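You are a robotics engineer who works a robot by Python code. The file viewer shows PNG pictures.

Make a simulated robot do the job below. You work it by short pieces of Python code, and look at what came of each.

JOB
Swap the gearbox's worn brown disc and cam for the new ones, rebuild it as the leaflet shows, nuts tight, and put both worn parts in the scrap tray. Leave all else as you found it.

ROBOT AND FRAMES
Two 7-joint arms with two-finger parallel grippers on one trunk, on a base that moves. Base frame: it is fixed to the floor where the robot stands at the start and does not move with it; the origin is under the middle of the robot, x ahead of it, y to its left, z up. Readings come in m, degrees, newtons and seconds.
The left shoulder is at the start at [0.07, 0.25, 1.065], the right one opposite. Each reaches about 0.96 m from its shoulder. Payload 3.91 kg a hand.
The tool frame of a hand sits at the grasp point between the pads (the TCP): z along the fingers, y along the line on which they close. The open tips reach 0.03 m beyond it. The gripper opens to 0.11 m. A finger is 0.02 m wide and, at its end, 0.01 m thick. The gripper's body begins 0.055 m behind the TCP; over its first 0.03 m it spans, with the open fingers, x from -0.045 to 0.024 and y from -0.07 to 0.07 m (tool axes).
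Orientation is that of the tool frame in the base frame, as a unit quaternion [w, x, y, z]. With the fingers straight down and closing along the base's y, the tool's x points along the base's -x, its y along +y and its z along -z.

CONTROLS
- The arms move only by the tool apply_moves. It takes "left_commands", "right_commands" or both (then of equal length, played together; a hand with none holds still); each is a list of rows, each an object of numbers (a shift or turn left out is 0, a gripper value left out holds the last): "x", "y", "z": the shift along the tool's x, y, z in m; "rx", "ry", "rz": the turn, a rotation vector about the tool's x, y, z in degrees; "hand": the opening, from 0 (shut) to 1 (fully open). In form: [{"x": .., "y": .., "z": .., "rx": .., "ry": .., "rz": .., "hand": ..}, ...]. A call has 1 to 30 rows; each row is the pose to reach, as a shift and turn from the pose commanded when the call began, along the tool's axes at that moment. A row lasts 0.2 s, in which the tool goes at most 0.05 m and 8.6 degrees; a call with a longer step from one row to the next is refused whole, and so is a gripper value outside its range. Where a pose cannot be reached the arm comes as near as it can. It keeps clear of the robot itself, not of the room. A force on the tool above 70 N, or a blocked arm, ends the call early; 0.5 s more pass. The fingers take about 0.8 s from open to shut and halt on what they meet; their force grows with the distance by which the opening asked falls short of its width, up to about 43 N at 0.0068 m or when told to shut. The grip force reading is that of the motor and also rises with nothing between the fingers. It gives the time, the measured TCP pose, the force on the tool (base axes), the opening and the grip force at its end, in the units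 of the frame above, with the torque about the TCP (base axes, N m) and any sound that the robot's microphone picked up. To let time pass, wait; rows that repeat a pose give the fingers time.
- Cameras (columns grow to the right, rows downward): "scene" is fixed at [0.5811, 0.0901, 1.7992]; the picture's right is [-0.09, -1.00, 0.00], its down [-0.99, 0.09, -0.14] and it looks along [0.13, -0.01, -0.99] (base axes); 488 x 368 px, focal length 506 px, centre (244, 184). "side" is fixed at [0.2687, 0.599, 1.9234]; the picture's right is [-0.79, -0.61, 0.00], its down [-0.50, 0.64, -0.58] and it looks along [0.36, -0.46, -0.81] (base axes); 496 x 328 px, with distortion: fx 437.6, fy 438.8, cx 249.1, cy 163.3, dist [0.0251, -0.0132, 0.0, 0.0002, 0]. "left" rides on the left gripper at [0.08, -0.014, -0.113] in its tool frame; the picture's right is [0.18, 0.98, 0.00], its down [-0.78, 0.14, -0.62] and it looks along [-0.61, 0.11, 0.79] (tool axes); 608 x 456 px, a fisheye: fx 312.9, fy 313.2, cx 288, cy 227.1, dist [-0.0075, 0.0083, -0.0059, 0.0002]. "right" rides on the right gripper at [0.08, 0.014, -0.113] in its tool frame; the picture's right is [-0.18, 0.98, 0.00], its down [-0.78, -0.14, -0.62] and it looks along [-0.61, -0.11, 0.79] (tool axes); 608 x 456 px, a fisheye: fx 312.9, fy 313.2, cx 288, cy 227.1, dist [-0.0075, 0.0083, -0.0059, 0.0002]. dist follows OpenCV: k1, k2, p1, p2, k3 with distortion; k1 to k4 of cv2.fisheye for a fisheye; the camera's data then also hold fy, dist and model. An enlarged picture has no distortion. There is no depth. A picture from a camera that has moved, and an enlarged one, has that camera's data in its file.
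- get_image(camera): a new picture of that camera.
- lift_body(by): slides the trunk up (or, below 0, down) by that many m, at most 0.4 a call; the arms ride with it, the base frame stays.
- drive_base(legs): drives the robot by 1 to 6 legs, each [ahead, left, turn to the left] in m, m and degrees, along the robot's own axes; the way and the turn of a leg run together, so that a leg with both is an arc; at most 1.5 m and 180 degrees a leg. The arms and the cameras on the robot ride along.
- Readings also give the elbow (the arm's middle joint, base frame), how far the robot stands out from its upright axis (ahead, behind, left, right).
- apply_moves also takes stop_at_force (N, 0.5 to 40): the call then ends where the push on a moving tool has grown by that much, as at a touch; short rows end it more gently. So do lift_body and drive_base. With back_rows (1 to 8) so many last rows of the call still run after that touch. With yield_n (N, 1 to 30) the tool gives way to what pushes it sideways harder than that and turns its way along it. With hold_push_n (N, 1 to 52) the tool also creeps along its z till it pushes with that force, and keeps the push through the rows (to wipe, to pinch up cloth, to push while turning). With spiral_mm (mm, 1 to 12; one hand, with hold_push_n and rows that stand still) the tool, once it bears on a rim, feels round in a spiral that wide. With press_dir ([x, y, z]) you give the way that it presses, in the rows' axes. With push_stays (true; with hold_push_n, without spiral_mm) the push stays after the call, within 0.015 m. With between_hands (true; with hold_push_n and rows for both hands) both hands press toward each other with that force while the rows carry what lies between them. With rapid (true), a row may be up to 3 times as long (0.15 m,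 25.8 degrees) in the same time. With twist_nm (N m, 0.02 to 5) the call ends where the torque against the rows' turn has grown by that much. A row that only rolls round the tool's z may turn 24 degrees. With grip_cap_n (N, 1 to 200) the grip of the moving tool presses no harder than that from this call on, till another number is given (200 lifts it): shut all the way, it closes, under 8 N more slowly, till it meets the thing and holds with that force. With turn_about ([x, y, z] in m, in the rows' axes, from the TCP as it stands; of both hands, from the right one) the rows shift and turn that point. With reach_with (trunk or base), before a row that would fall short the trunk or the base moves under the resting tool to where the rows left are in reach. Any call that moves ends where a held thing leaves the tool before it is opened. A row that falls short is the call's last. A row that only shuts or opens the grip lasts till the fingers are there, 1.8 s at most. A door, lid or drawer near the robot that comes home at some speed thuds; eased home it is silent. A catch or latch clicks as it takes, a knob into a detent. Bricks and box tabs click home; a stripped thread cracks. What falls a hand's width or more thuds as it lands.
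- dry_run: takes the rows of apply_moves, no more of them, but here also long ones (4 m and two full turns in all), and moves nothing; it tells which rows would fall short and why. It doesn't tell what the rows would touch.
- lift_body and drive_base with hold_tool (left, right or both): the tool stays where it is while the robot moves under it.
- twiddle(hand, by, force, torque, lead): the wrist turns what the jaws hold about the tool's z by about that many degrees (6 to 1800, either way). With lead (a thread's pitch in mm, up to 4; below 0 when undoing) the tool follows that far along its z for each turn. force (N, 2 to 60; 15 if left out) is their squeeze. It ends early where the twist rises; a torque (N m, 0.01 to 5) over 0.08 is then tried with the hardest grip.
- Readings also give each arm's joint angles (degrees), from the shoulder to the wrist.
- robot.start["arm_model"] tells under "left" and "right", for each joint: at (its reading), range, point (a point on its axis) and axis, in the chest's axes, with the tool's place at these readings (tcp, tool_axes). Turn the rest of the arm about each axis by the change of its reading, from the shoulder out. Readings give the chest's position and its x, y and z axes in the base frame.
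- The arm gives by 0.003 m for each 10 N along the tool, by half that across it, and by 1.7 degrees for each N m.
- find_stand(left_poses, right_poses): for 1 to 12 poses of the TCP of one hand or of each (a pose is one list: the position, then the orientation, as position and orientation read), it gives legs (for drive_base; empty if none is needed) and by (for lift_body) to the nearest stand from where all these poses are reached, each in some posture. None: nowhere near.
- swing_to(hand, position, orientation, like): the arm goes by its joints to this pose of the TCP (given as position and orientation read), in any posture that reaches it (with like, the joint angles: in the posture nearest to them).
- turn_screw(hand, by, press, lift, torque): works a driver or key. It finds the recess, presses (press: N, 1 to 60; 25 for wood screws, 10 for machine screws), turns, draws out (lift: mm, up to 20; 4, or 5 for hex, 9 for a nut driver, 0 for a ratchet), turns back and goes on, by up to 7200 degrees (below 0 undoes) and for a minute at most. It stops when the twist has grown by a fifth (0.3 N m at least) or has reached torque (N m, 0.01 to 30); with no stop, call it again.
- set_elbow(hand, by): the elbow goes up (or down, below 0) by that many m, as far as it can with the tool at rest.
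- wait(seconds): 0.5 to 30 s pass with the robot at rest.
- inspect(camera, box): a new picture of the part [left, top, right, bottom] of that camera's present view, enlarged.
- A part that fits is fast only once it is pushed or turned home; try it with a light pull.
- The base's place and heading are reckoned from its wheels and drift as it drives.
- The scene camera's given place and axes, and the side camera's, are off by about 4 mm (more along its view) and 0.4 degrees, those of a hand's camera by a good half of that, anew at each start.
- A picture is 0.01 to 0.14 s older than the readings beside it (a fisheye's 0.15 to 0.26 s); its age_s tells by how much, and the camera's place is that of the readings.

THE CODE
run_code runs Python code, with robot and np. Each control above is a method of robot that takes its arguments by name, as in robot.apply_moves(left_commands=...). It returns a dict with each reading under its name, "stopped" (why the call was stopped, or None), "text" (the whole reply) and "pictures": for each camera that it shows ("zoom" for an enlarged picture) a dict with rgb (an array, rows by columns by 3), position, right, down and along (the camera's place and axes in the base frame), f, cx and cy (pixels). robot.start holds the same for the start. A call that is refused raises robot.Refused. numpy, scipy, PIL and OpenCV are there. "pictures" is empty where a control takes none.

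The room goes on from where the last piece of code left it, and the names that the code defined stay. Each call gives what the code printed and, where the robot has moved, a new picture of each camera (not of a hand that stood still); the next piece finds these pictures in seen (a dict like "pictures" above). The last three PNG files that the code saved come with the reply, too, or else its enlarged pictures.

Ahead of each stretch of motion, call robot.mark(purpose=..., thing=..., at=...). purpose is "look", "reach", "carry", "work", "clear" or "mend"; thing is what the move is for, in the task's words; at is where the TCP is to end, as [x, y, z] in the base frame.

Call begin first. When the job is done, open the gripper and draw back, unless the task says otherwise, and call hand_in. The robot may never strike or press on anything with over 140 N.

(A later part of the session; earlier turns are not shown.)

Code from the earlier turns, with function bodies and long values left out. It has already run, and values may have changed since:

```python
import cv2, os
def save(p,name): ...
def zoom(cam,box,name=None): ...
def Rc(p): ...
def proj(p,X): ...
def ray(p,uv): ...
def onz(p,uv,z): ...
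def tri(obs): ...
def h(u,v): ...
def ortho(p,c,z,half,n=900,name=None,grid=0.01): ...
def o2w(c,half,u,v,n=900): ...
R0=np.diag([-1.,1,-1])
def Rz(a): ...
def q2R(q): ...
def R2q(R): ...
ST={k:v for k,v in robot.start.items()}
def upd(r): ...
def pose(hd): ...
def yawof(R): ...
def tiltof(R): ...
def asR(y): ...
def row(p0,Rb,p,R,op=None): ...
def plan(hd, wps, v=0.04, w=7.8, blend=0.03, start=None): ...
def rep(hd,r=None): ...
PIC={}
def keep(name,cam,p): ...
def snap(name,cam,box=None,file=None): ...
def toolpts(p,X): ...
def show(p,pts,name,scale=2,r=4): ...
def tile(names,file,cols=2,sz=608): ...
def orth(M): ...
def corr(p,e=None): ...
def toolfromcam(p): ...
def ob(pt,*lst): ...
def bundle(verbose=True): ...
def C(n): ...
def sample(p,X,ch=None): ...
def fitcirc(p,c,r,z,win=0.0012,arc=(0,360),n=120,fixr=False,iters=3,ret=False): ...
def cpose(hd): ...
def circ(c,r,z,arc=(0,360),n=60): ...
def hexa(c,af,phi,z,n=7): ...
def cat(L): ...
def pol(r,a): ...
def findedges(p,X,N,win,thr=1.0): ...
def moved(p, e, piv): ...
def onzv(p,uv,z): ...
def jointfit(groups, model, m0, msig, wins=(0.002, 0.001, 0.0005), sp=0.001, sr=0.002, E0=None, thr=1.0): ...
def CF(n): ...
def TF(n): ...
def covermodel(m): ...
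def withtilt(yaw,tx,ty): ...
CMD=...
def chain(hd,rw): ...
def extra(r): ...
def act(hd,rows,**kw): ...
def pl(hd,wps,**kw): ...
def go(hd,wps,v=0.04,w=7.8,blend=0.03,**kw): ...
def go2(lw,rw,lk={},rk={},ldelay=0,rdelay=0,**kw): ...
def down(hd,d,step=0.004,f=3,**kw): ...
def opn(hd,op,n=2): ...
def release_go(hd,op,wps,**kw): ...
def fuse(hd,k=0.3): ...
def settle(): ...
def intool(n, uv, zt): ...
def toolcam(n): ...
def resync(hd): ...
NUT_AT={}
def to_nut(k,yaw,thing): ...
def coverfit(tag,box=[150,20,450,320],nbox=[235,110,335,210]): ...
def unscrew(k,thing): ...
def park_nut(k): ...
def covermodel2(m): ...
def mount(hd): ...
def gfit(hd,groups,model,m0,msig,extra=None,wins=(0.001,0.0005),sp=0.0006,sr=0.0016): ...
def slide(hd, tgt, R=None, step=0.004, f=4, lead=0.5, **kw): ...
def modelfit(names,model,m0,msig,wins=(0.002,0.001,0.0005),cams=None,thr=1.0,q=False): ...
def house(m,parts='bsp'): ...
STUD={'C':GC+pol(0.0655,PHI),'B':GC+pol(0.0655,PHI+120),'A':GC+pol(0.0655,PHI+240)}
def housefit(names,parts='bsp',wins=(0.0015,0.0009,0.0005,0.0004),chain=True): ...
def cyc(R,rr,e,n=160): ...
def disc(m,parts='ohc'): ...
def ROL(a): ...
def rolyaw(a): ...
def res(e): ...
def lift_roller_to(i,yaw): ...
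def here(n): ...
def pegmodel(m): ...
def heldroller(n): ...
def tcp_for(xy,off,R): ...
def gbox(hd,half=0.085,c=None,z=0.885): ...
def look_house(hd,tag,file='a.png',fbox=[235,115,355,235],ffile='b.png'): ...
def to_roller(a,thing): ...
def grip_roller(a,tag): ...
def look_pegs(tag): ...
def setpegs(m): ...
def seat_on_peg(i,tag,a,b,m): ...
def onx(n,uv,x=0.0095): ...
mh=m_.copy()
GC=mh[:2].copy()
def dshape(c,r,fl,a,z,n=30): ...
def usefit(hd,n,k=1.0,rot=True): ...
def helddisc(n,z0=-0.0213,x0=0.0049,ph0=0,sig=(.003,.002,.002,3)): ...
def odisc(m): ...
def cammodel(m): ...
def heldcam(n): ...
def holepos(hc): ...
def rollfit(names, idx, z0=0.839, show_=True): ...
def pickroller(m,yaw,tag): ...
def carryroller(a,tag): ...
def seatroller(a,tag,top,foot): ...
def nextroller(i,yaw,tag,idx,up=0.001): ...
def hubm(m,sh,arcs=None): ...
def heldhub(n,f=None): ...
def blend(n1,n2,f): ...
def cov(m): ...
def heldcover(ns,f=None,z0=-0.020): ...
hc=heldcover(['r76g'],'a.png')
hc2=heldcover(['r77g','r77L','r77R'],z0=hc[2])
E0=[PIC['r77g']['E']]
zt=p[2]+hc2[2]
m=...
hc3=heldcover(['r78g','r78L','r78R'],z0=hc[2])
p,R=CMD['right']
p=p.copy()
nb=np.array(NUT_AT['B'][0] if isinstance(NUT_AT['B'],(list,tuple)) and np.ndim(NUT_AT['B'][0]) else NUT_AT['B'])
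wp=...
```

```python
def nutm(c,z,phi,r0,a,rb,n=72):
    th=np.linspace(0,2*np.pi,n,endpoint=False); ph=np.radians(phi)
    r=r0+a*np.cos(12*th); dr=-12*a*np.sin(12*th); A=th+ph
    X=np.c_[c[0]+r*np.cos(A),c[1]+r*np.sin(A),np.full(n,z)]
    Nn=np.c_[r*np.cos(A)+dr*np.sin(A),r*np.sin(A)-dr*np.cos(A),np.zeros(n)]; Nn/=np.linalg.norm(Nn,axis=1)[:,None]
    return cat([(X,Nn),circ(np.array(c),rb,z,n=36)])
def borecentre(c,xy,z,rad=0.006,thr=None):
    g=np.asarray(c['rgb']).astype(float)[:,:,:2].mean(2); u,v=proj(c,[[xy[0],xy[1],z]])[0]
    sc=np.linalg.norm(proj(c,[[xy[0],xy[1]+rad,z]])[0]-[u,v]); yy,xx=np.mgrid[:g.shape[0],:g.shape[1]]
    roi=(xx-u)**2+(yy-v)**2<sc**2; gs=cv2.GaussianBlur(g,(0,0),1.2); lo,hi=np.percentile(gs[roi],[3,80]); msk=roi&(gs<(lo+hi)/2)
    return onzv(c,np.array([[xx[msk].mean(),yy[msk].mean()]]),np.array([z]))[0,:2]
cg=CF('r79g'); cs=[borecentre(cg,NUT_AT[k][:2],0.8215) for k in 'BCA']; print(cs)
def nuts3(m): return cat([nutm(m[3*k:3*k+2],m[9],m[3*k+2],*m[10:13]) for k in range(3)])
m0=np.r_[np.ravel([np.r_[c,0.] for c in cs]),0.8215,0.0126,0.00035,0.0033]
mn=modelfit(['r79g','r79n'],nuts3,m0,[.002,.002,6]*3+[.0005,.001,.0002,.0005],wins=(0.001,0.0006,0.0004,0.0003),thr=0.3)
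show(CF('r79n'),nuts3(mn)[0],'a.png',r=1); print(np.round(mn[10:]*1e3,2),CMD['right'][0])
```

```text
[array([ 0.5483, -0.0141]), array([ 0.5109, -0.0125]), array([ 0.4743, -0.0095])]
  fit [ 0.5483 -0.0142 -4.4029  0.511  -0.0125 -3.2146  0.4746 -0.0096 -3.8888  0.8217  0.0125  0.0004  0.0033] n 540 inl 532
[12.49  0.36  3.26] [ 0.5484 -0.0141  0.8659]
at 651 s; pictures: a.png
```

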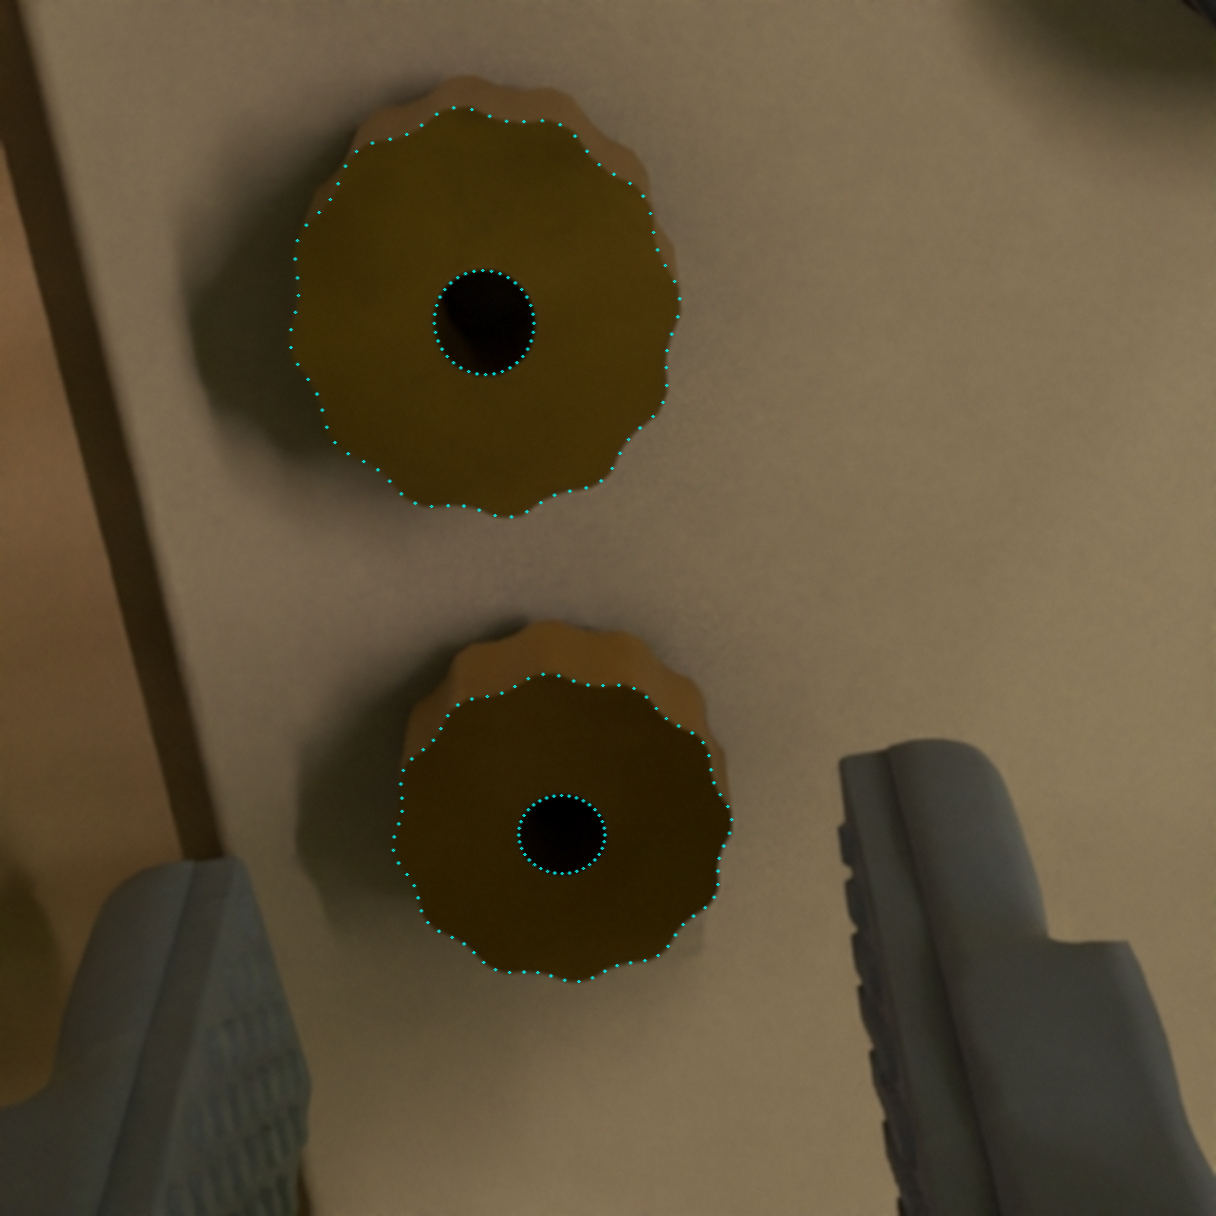

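```python
NS=mn[10:13].copy(); NZ=mn[9]
def heldnut(n,f=None,z0=-0.0205):
    t=toolcam(n); c=borecentre(t,[0,0],z0,rad=0.005); best=None
    for ph in (-10,0,10):
        mod=lambda m:nutm(m[:2],m[2],m[3],*NS)
        m=modelfit(None,mod,[c[0],c[1],z0,ph],[.002,.002,.001,8],wins=(0.0008,0.0005,0.0003),cams=[t],thr=0.3,q=True)
        X,N=mod(m); uv,ok=findedges(t,X,N,0.0004,0.3); v=((onzv(t,uv[ok],X[ok,2])-X[ok])*N[ok]).sum(1); sc=(abs(v)<1e-4).sum()
        if best is None or sc>best[0]: best=(sc,m)
    m=best[1]; print(n,'nut in tool mm',np.round(m[:3]*1e3,2),'lobe',round(m[3],1),'inl',best[0])
    if f: show(t,nutm(m[:2],m[2],m[3],*NS)[0],f,r=1)
    return m
COVP=np.array([0.5554,-0.2012,0.8997,-61.4])
def house2(m):
    c=GC; L=[circ(c,mh[3],mh[4],n=120)]+[circ(c+pol(mh[5],mh[2]+120*k),mh[7],mh[6],n=16) for k in range(3)]
    L.append(cov(m)); return cat(L)
def look2(tag,sig=(.0005,.0005,.0002,.4)):
    global COVP
    snap(tag+'g','right',gbox('right',0.075)); snap(tag+'d','right',gbox('right',0.05)); snap(tag+'n','right',[225,120,345,240])
    tp,tR=toolfromcam(PIC[tag+'g']); E0=[np.r_[(CMD['right'][0]-tp)*0.7,0,0,0]]
    m,E=jointfit([[tag+'g',tag+'d',tag+'n']],house2,COVP,sig,wins=(0.0018,0.001,0.0006,0.0004),E0=E0,thr=0.6)
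    print('cover',m); show(CF(tag+'g'),house2(m)[0],'a.png',r=1); return m
def picknut(xy,z,yaw=0):
    slide('right',[xy[0],xy[1],z+0.0205],R=yaw,step=0.007,f=None,lead=0.5)
    act('right',[dict(hand=0.0)],grip_cap_n=20)
def carrynut(k,yaw,tag):
    t=STUD[k]; robot.mark(purpose='carry',thing='nut',at=[float(t[0]),float(t[1]),0.939])
    p,R=CMD['right']; p=p.copy()
    wp=[([p[0],p[1],0.885],R,None),([p[0]*0.8+t[0]*0.2,p[1]-0.03,0.98],yawof(R)*0.6+yaw*0.4,None),([t[0],t[1],0.99],yaw,None),([t[0],t[1],0.968],yaw,None),([t[0],t[1],0.9535],yaw,None)]
    go('right',wp,blend=0.02); settle(); m=look2(tag); return m,heldnut(tag+'n','b.png')
picknut(mn[0:2],NZ)
if 0.022<ST['right_opening']<0.028: mcov,hn=carrynut('B',10,'r80')
```

```text
r t=651.9 p=[ 0.547  -0.0156  0.8422] yaw=0.11 tilt=[-0.23 -0.  ] F=[0.5, -0.1, 0.2] T=[0.03, 0.0, 0.01] op=0.0363 g=0.1 stop=None
   est [ 0.548  -0.0143  0.8422] meas-chain mm [-1.  -0.4  0.3] deg [0.   0.23 0.1 ]
r t=653.4 p=[ 0.547  -0.0154  0.8427] yaw=0.11 tilt=[0.23 0.11] F=[1.4, -0.5, 2.3] T=[0.02, -0.07, 0.03] op=0.0237 g=17.0 stop=None
   est [ 0.5478 -0.0145  0.8426] meas-chain mm [-0.4 -0.4  1.1] deg [ 0.04 -0.28  0.05]
r t=655.8 p=[ 0.5904 -0.1456  0.9517] yaw=9.87 tilt=[ 0.02 -0.23] F=[-0.4, 0.9, -0.6] T=[-0.01, -0.03, 0.01] op=0.0235 g=20.9 stop=None
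   est [ 0.5901 -0.1451  0.9532] meas-chain mm [ 0.3 -0.6 -1.1] deg [-0.16  0.   -0.14]
r80g fit [ 0.5897 -0.1455  0.9525] 9.98 [-0.02 -0.19] | cam-fit [0.68 0.13 0.78] [ 0.1   0.01 -0.15] | read-fit [ 0.69  0.01 -0.57] n [454, 327, 72]
cover [  0.5553  -0.2011   0.8998 -61.3431]
r80n nut in tool mm [ -1.42   0.18 -20.34] lobe -13.1 inl 35
at 656 s; pictures: scene, right, side, a.png, b.png
```

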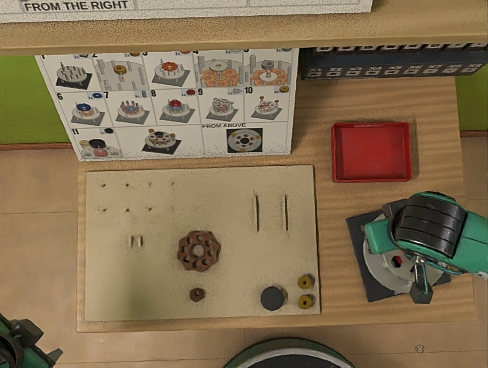

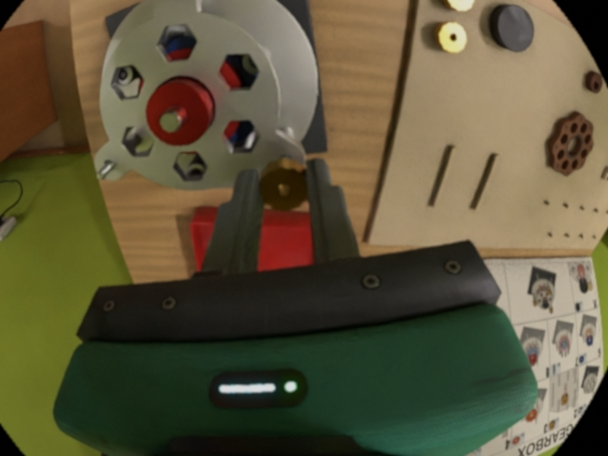

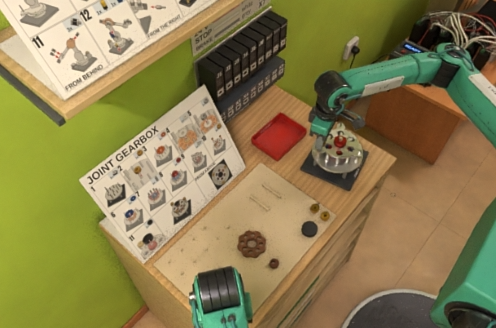

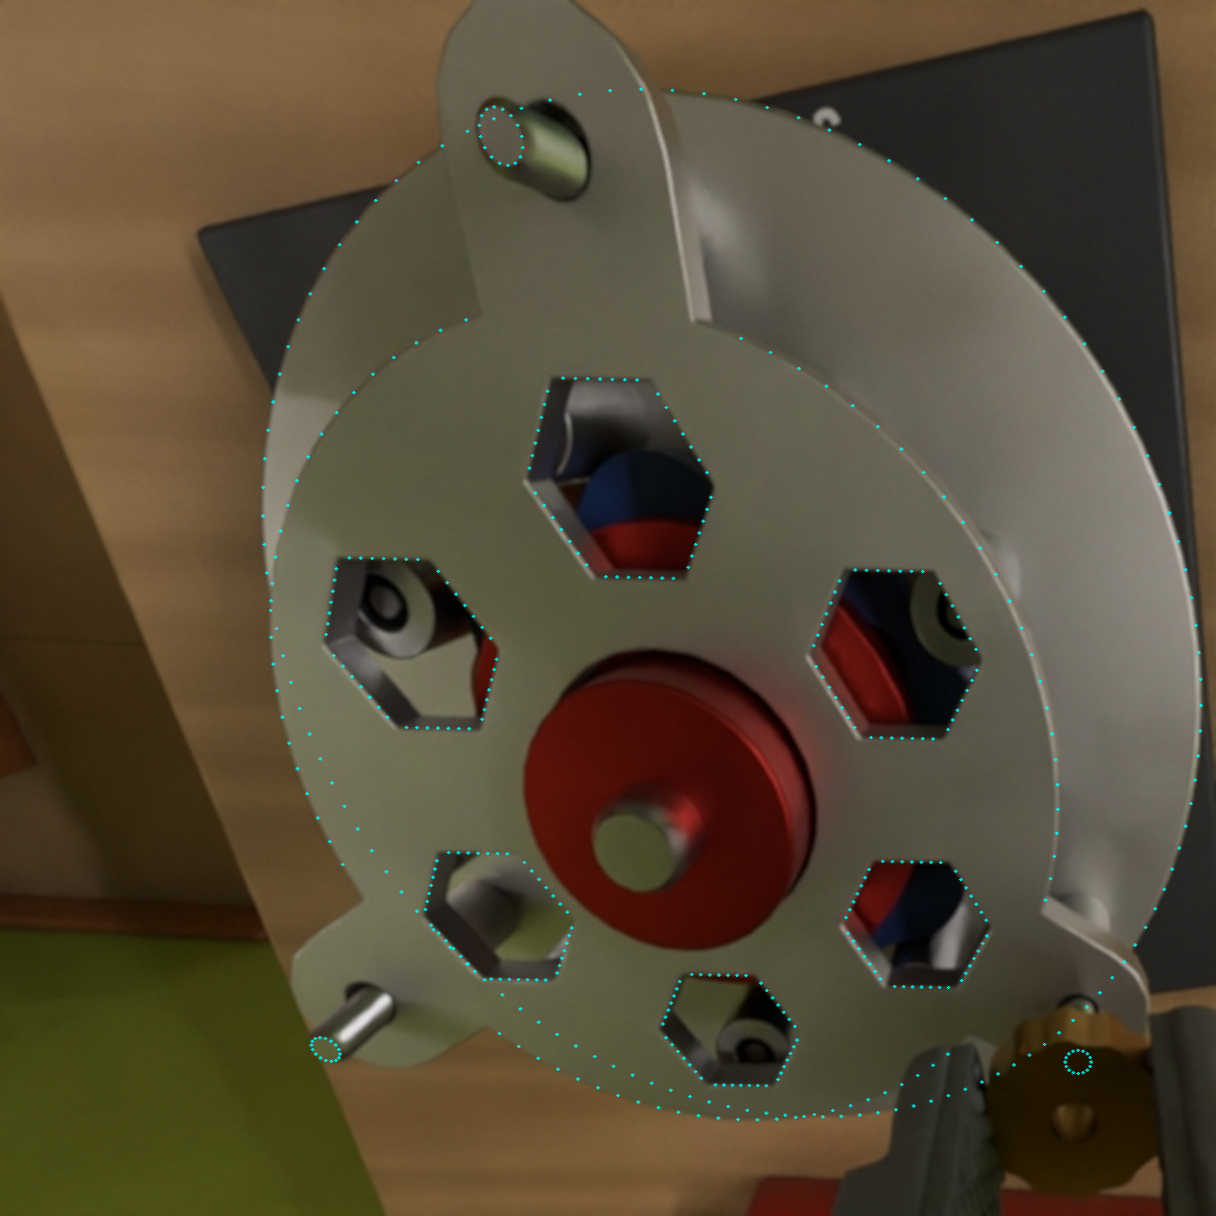

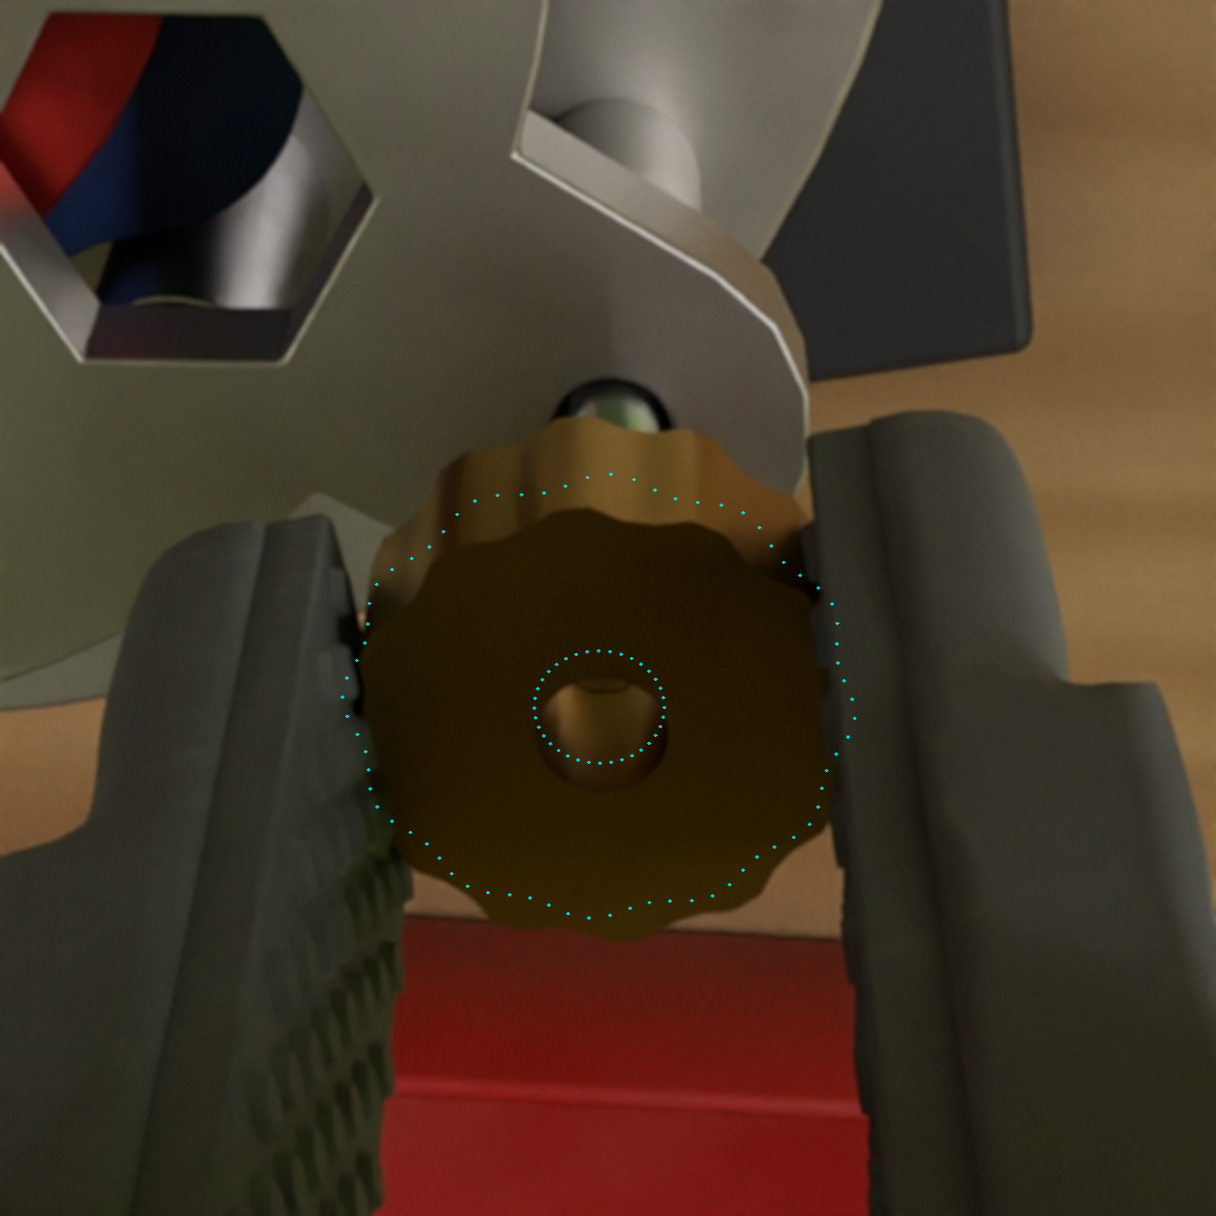

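```python
def heldnut(n,f=None,z0=-0.0205):
    t=toolcam(n); best=None; mod=lambda m:nutm(m[:2],m[2],m[3],*NS)
    for x0 in (-0.0012,0,0.0012):
      for ph in (-10,-3,4,12):
        m=modelfit(None,mod,[x0,0,z0,ph],[.002,.002,.001,8],wins=(0.0008,0.0005,0.0003),cams=[t],thr=0.2,q=True)
        X,N=mod(m); uv,ok=findedges(t,X,N,0.0004,0.2); v=((onzv(t,uv[ok],X[ok,2])-X[ok])*N[ok]).sum(1); sc=(abs(v)<1e-4).sum()
        if best is None or sc>best[0]: best=(sc,m)
    m=best[1]; print(n,'nut in tool mm',np.round(m[:3]*1e3,2),'lobe',round(m[3],1),'inl',best[0])
    if f: show(t,nutm(m[:2],m[2],m[3],*NS)[0],f,r=1)
    return m
hn=heldnut('r80n')
c=CF('r80n'); p,R=TF('r80n'); nc=p+R@R0@hn[:3]; SB=GC+pol(mh[5],mh[2]+120); print(nc,SB)
show(c,np.vstack([nutm(nc[:2],nc[2],hn[3]+10,*NS)[0],circ(SB,0.003,0.8998,n=30)[0]]),'b.png',r=1)
```

```text
r80n nut in tool mm [  0.67  -0.1  -21.1 ] lobe -3.9 inl 70
[ 0.5904 -0.1456  0.9314] [ 0.5899 -0.145 ]
at 656 s; pictures: b.png
```

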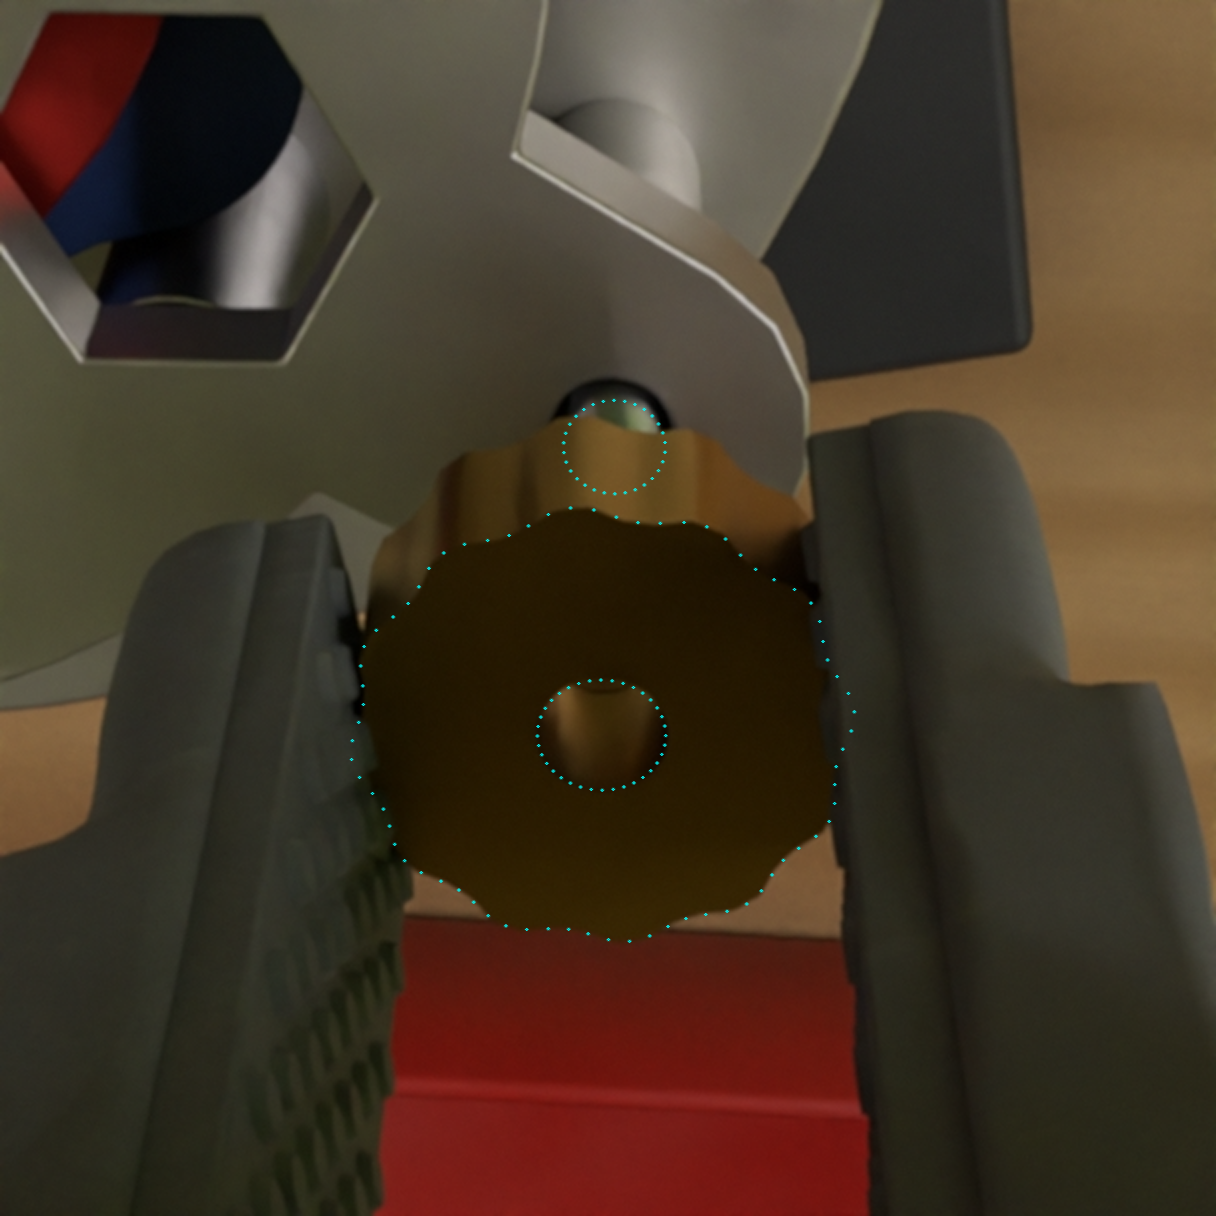

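```python
SXY={'C':GC+pol(mh[5],mh[2]),'B':GC+pol(mh[5],mh[2]+120),'A':GC+pol(mh[5],mh[2]+240)}
def setnut(k,tag,hn,yaw):
    usefit('right',tag+'g'); t=tcp_for(SXY[k],[hn[0]*0.5,hn[1],0],asR(yaw))
    return slide('right',[t[0],t[1],0.9365],R=yaw,step=0.0015,f=4,lead=0.17)
r=setnut('B','r80',hn,10); settle(); rep('right')
m=look2('r81'); hn2=heldnut('r81n','b.png',z0=hn[2]); print('nut top',TF('r81g')[0][2]+hn2[2])
```

```text
r t=659.0 p=[ 0.5905 -0.1458  0.9388] yaw=9.98 tilt=[-0.03  0.34] F=[0.0, -0.6, -0.2] T=[-0.04, 0.0, -0.01] op=0.0235 g=21.8 stop=stopped in row 11 (right hand): the force on the tool changed by as much as was asked; the commanded pose now lies on the row's line, as far along as the tool got
  > stopped in row 11 (right hand): the force on the tool changed by as much as was asked; the commanded pose now lies on the row's line, as far along as the tool got
   est [ 0.5901 -0.1452  0.9389] meas-chain mm [ 0.6 -0.2  2.4] deg [ 0.29  0.06 -0.06]
r t=659.5 p=[ 0.5905 -0.1458  0.9388] yaw=9.98 tilt=[-0.03  0.34] F=[-0.1, -2.6, -0.3] T=[-0.07, -0.03, 0.01] op=0.0235 g=20.7 stop=None
r81g fit [ 0.5895 -0.1452  0.939 ] 9.88 [-0.07  0.16] | cam-fit [ 0.25  0.66 -0.06] [0.02 0.05 0.01] | read-fit [ 1.03 -0.57 -0.19] n [459, 311, 71]
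cover [  0.5553  -0.2011   0.8999 -61.3566]
r81n nut in tool mm [  0.59  -0.07 -21.08] lobe -3.9 inl 88
nut top 0.9179171988573926
at 660 s; pictures: scene, right, side, a.png, b.png
```

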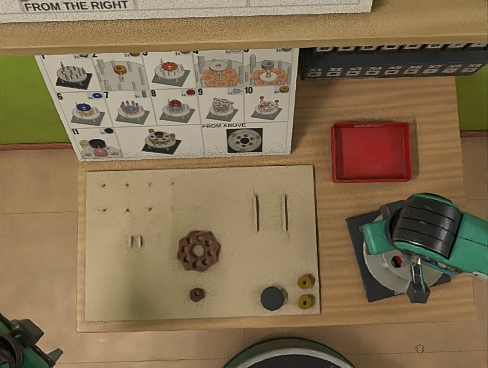

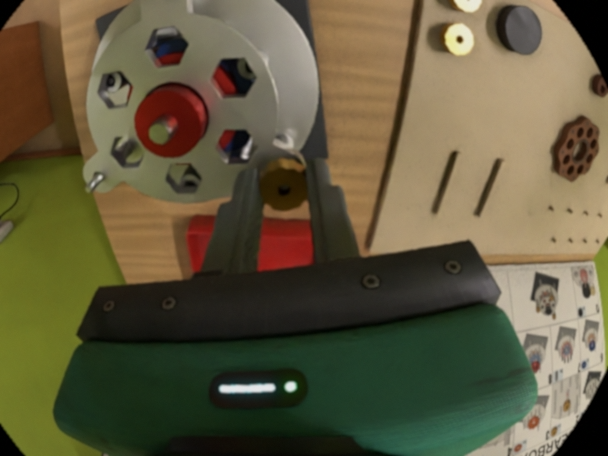

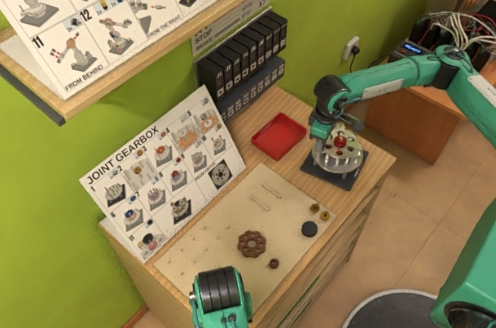

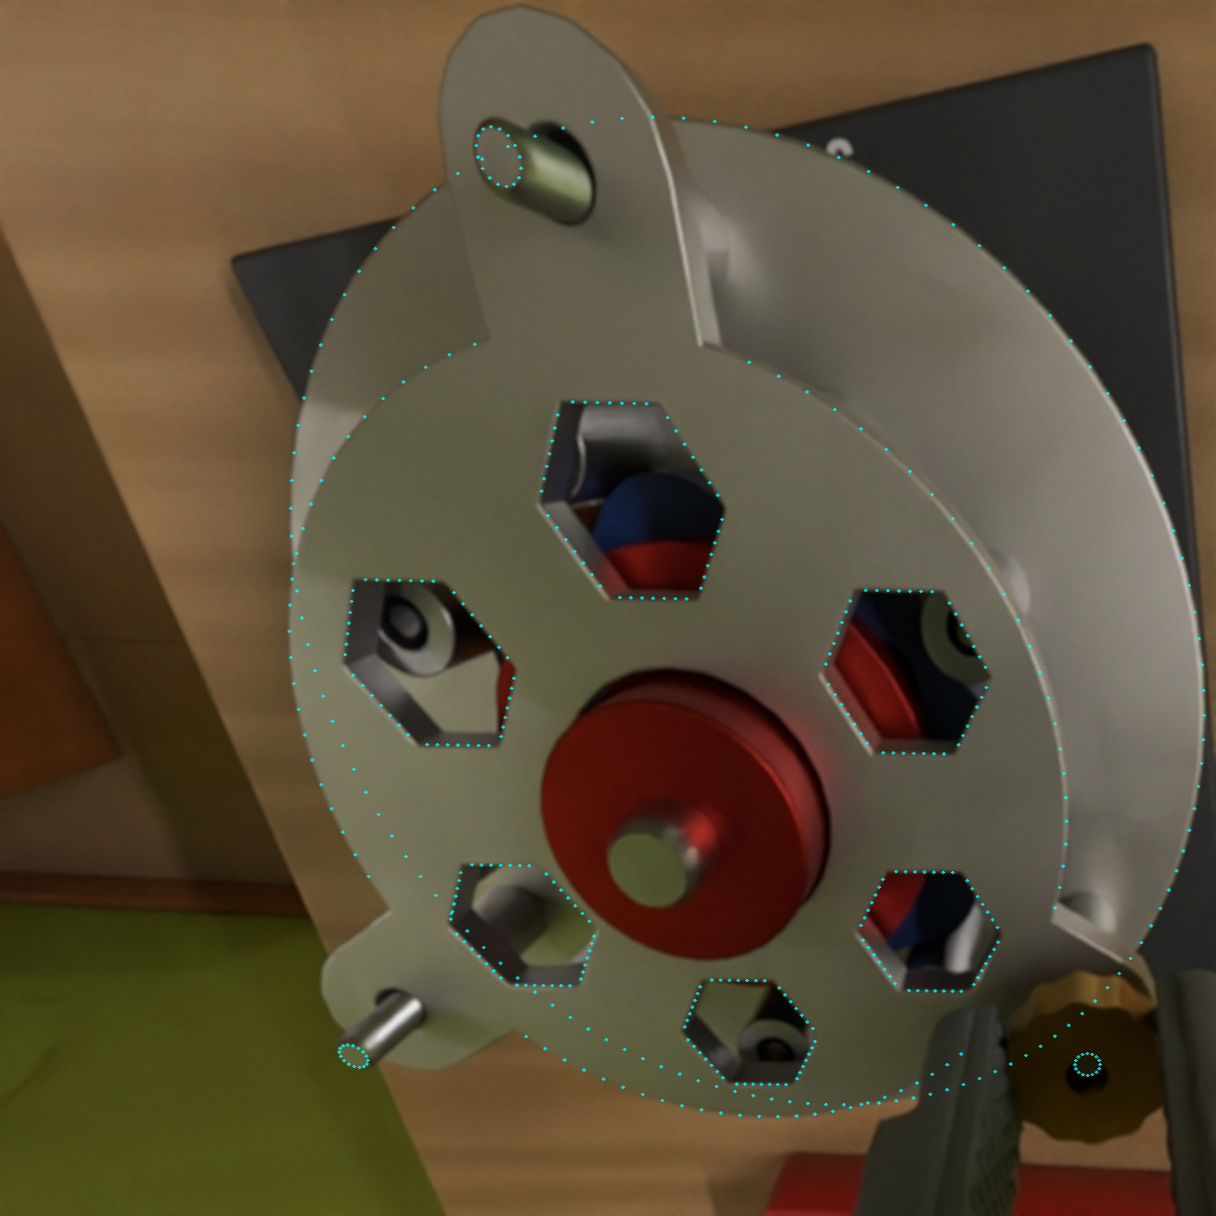

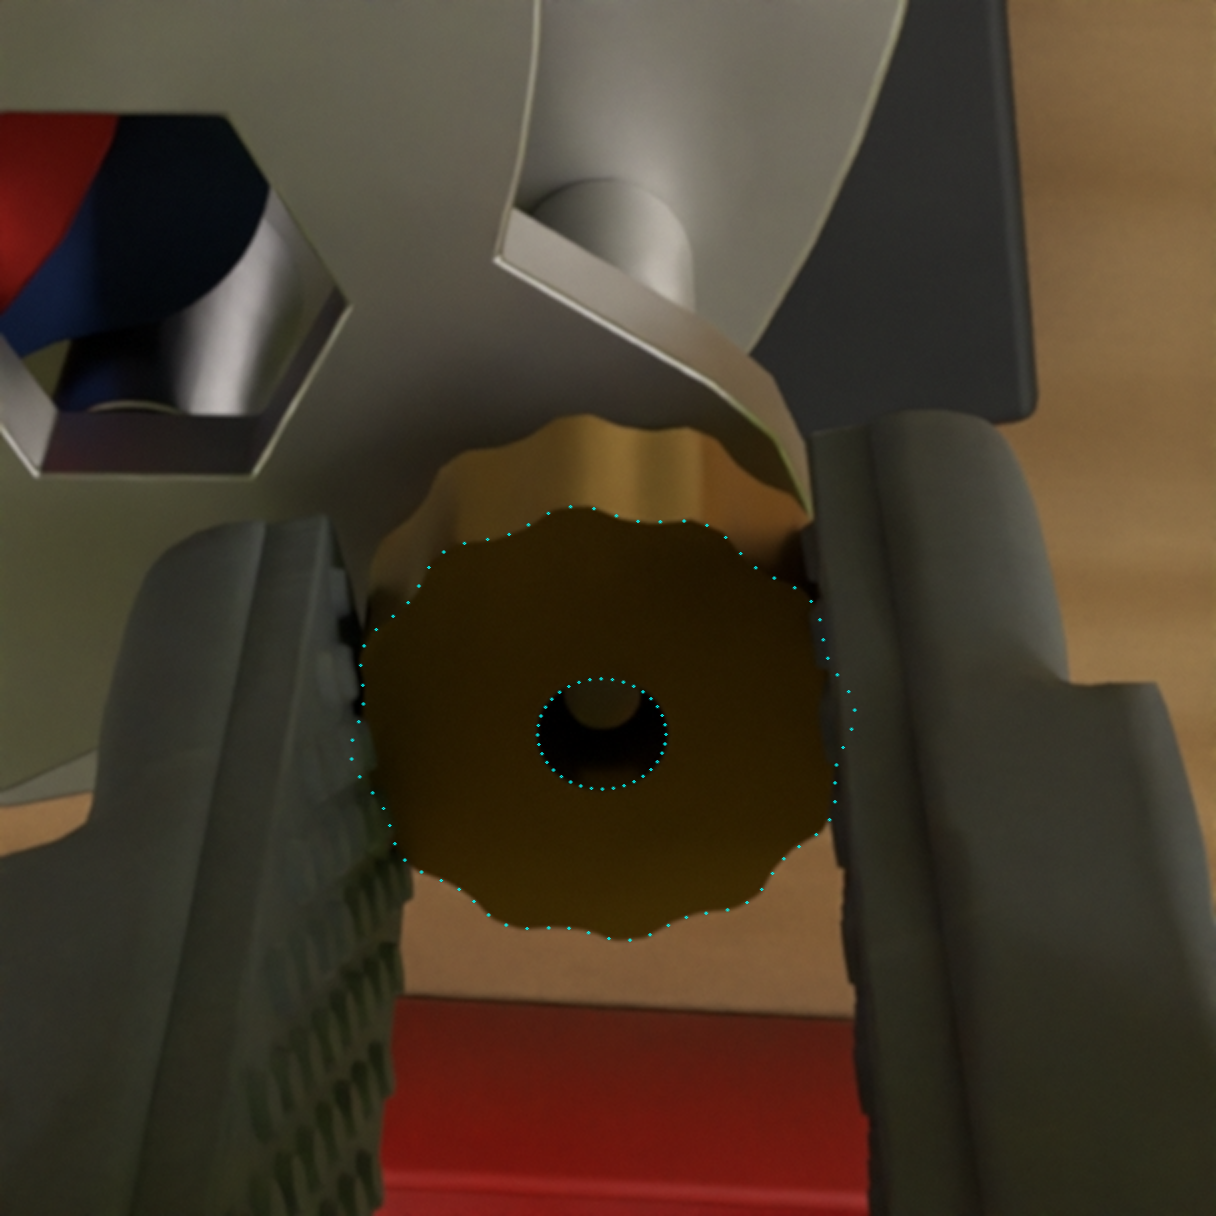

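```python
usefit('right','r81g'); p,R=CMD['right']
robot.mark(purpose='work',thing='screw on the nut',at=[float(SXY['B'][0]),float(SXY['B'][1]),0.9345])
act('right',[row(p,R,p+[0.0002,0.0001,-0.0006],R)],grip_cap_n=200)
r=upd(robot.twiddle(hand='right',by=1800,force=20,torque=0.6,lead=1.0)); rep('right'); extra(r); resync('right')
snap('r82n','right',[225,120,345,240],'b.png')
```

```text
r t=660.0 p=[ 0.5905 -0.1458  0.9388] yaw=9.98 tilt=[-0.02  0.23] F=[-0.8, -4.0, -1.2] T=[-0.02, 0.03, 0.01] op=0.0229 g=41.7 stop=None
   est [ 0.5898 -0.1451  0.9385] meas-chain mm [ 0.4 -0.1  0.5] deg [0.04 0.02 0.03]
r t=727.1 p=[ 0.5901 -0.1444  0.9361] yaw=99.82 tilt=[ 0.92 -0.33] F=[0.2, -0.1, -0.5] T=[0.02, 0.01, -0.01] op=0.0375 g=0.1 stop=None
  > fingers rolled: 1350.0
  > strokes: 8
   est [ 0.5898 -0.1439  0.9358] 99.84 [ 0.9  -0.32]
at 727 s; pictures: scene, right, side, b.png
```

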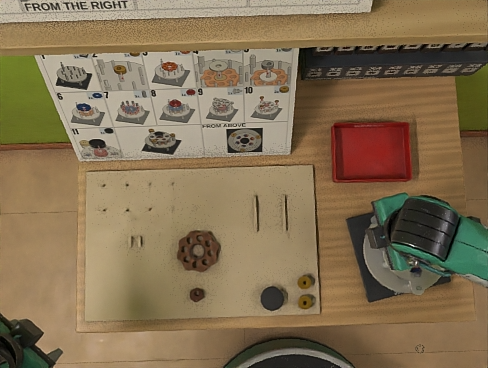

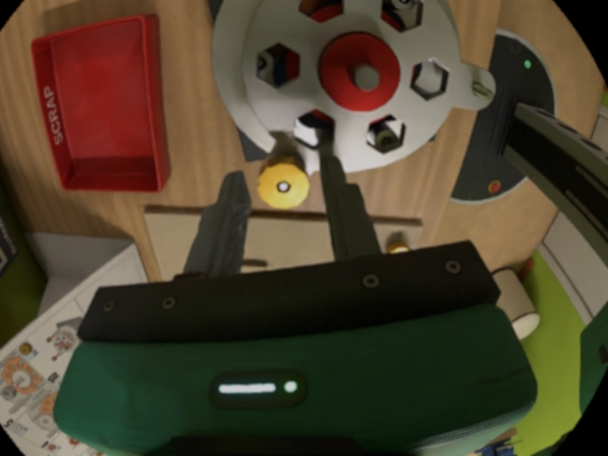

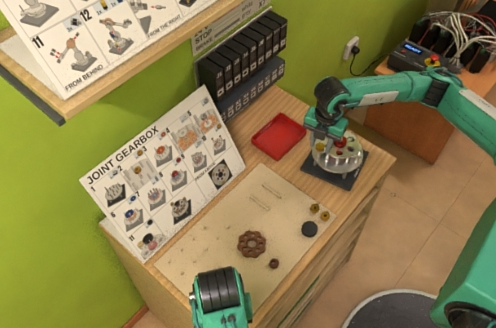

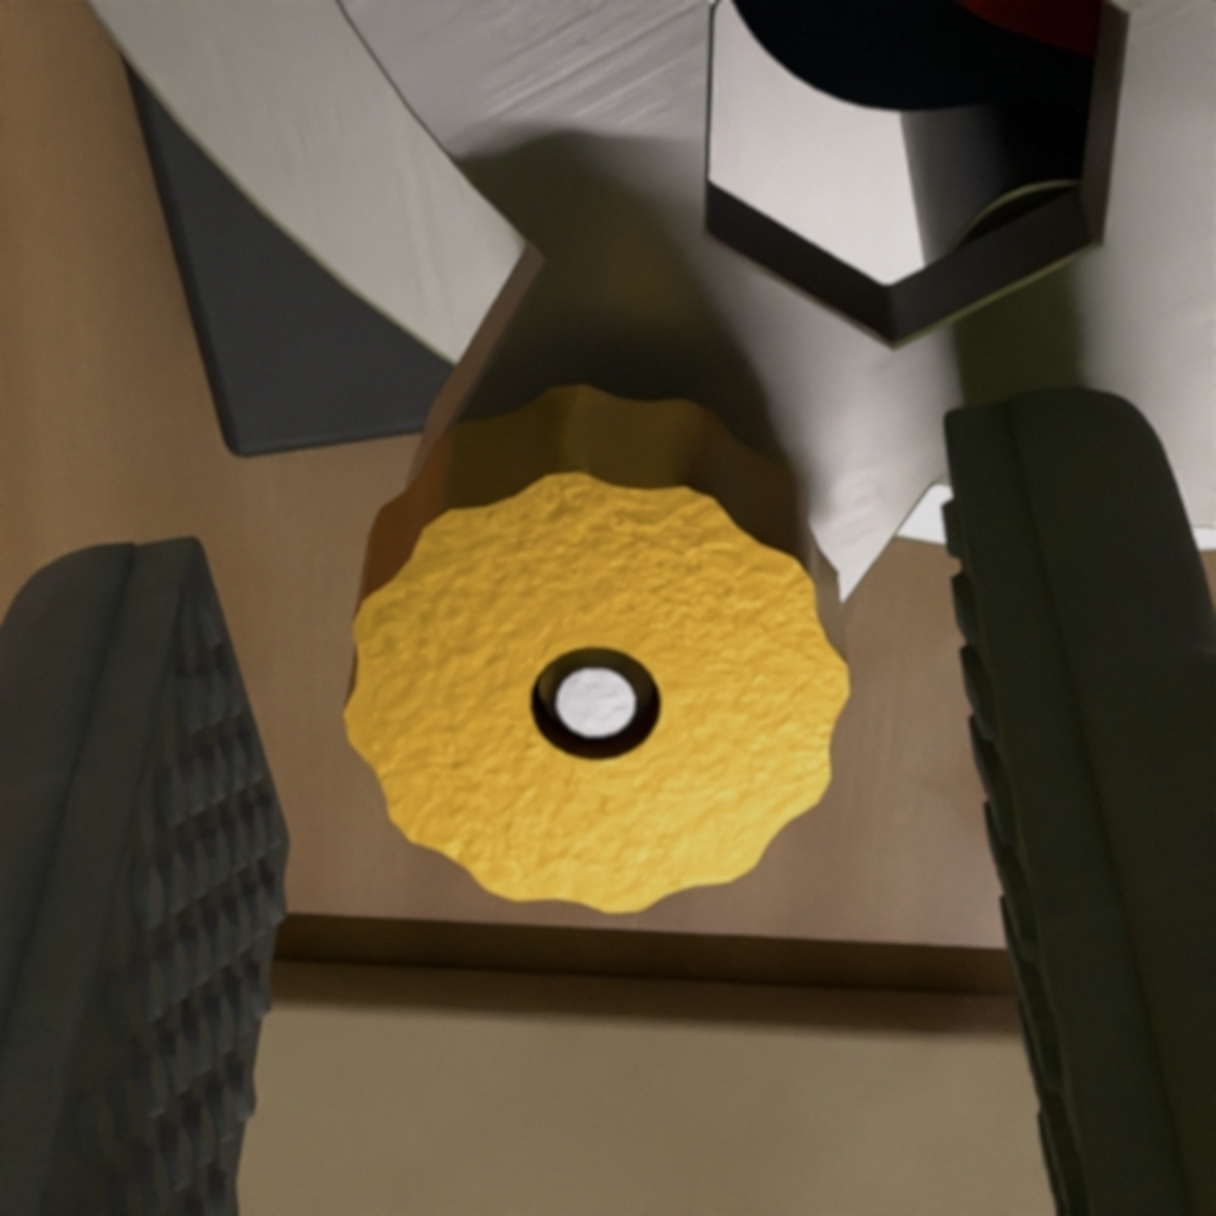

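```python
r=upd(robot.twiddle(hand='right',by=720,force=20,torque=0.6,lead=1.0)); rep('right'); extra(r); resync('right')
settle(); m=look2('r83'); hn3=heldnut('r83n','b.png'); print('nut top',(TF('r83g')[0]+TF('r83g')[1]@R0@hn3[:3]), 'lobe az',yawof(TF('r83g')[1])+hn3[3])
```

```text
r t=750.5 p=[ 0.5904 -0.1447  0.9361] yaw=124.56 tilt=[ 0.56 -0.42] F=[-0.7, 0.0, 0.4] T=[-0.03, 0.04, 0.01] op=0.0371 g=0.0 stop=it turns too hard, or the strokes slip, at about 0.45 N m
  > fingers rolled: 149.0
  > strokes: 3
  > stopped: it turns too hard, or the strokes slip, at about 0.45 N m
   est [ 0.5901 -0.1446  0.9357] 124.53 [ 0.61 -0.5 ]
r83g fit [ 0.5895 -0.1447  0.9363] 124.51 [ 0.62 -0.46] | cam-fit [ 0.37  0.24 -0.97] [-0.11 -0.05 -0.02] | read-fit [ 0.94  0.02 -0.35] n [447, 328, 73]
cover [  0.5551  -0.2008   0.8999 -61.3802]
r83n nut in tool mm [ -0.73   0.05 -21.48] lobe -19.3 inl 102
nut top [ 0.5901 -0.1455  0.9149] lobe az 105.18859533296794
at 751 s; pictures: scene, right, side, a.png, b.png
```

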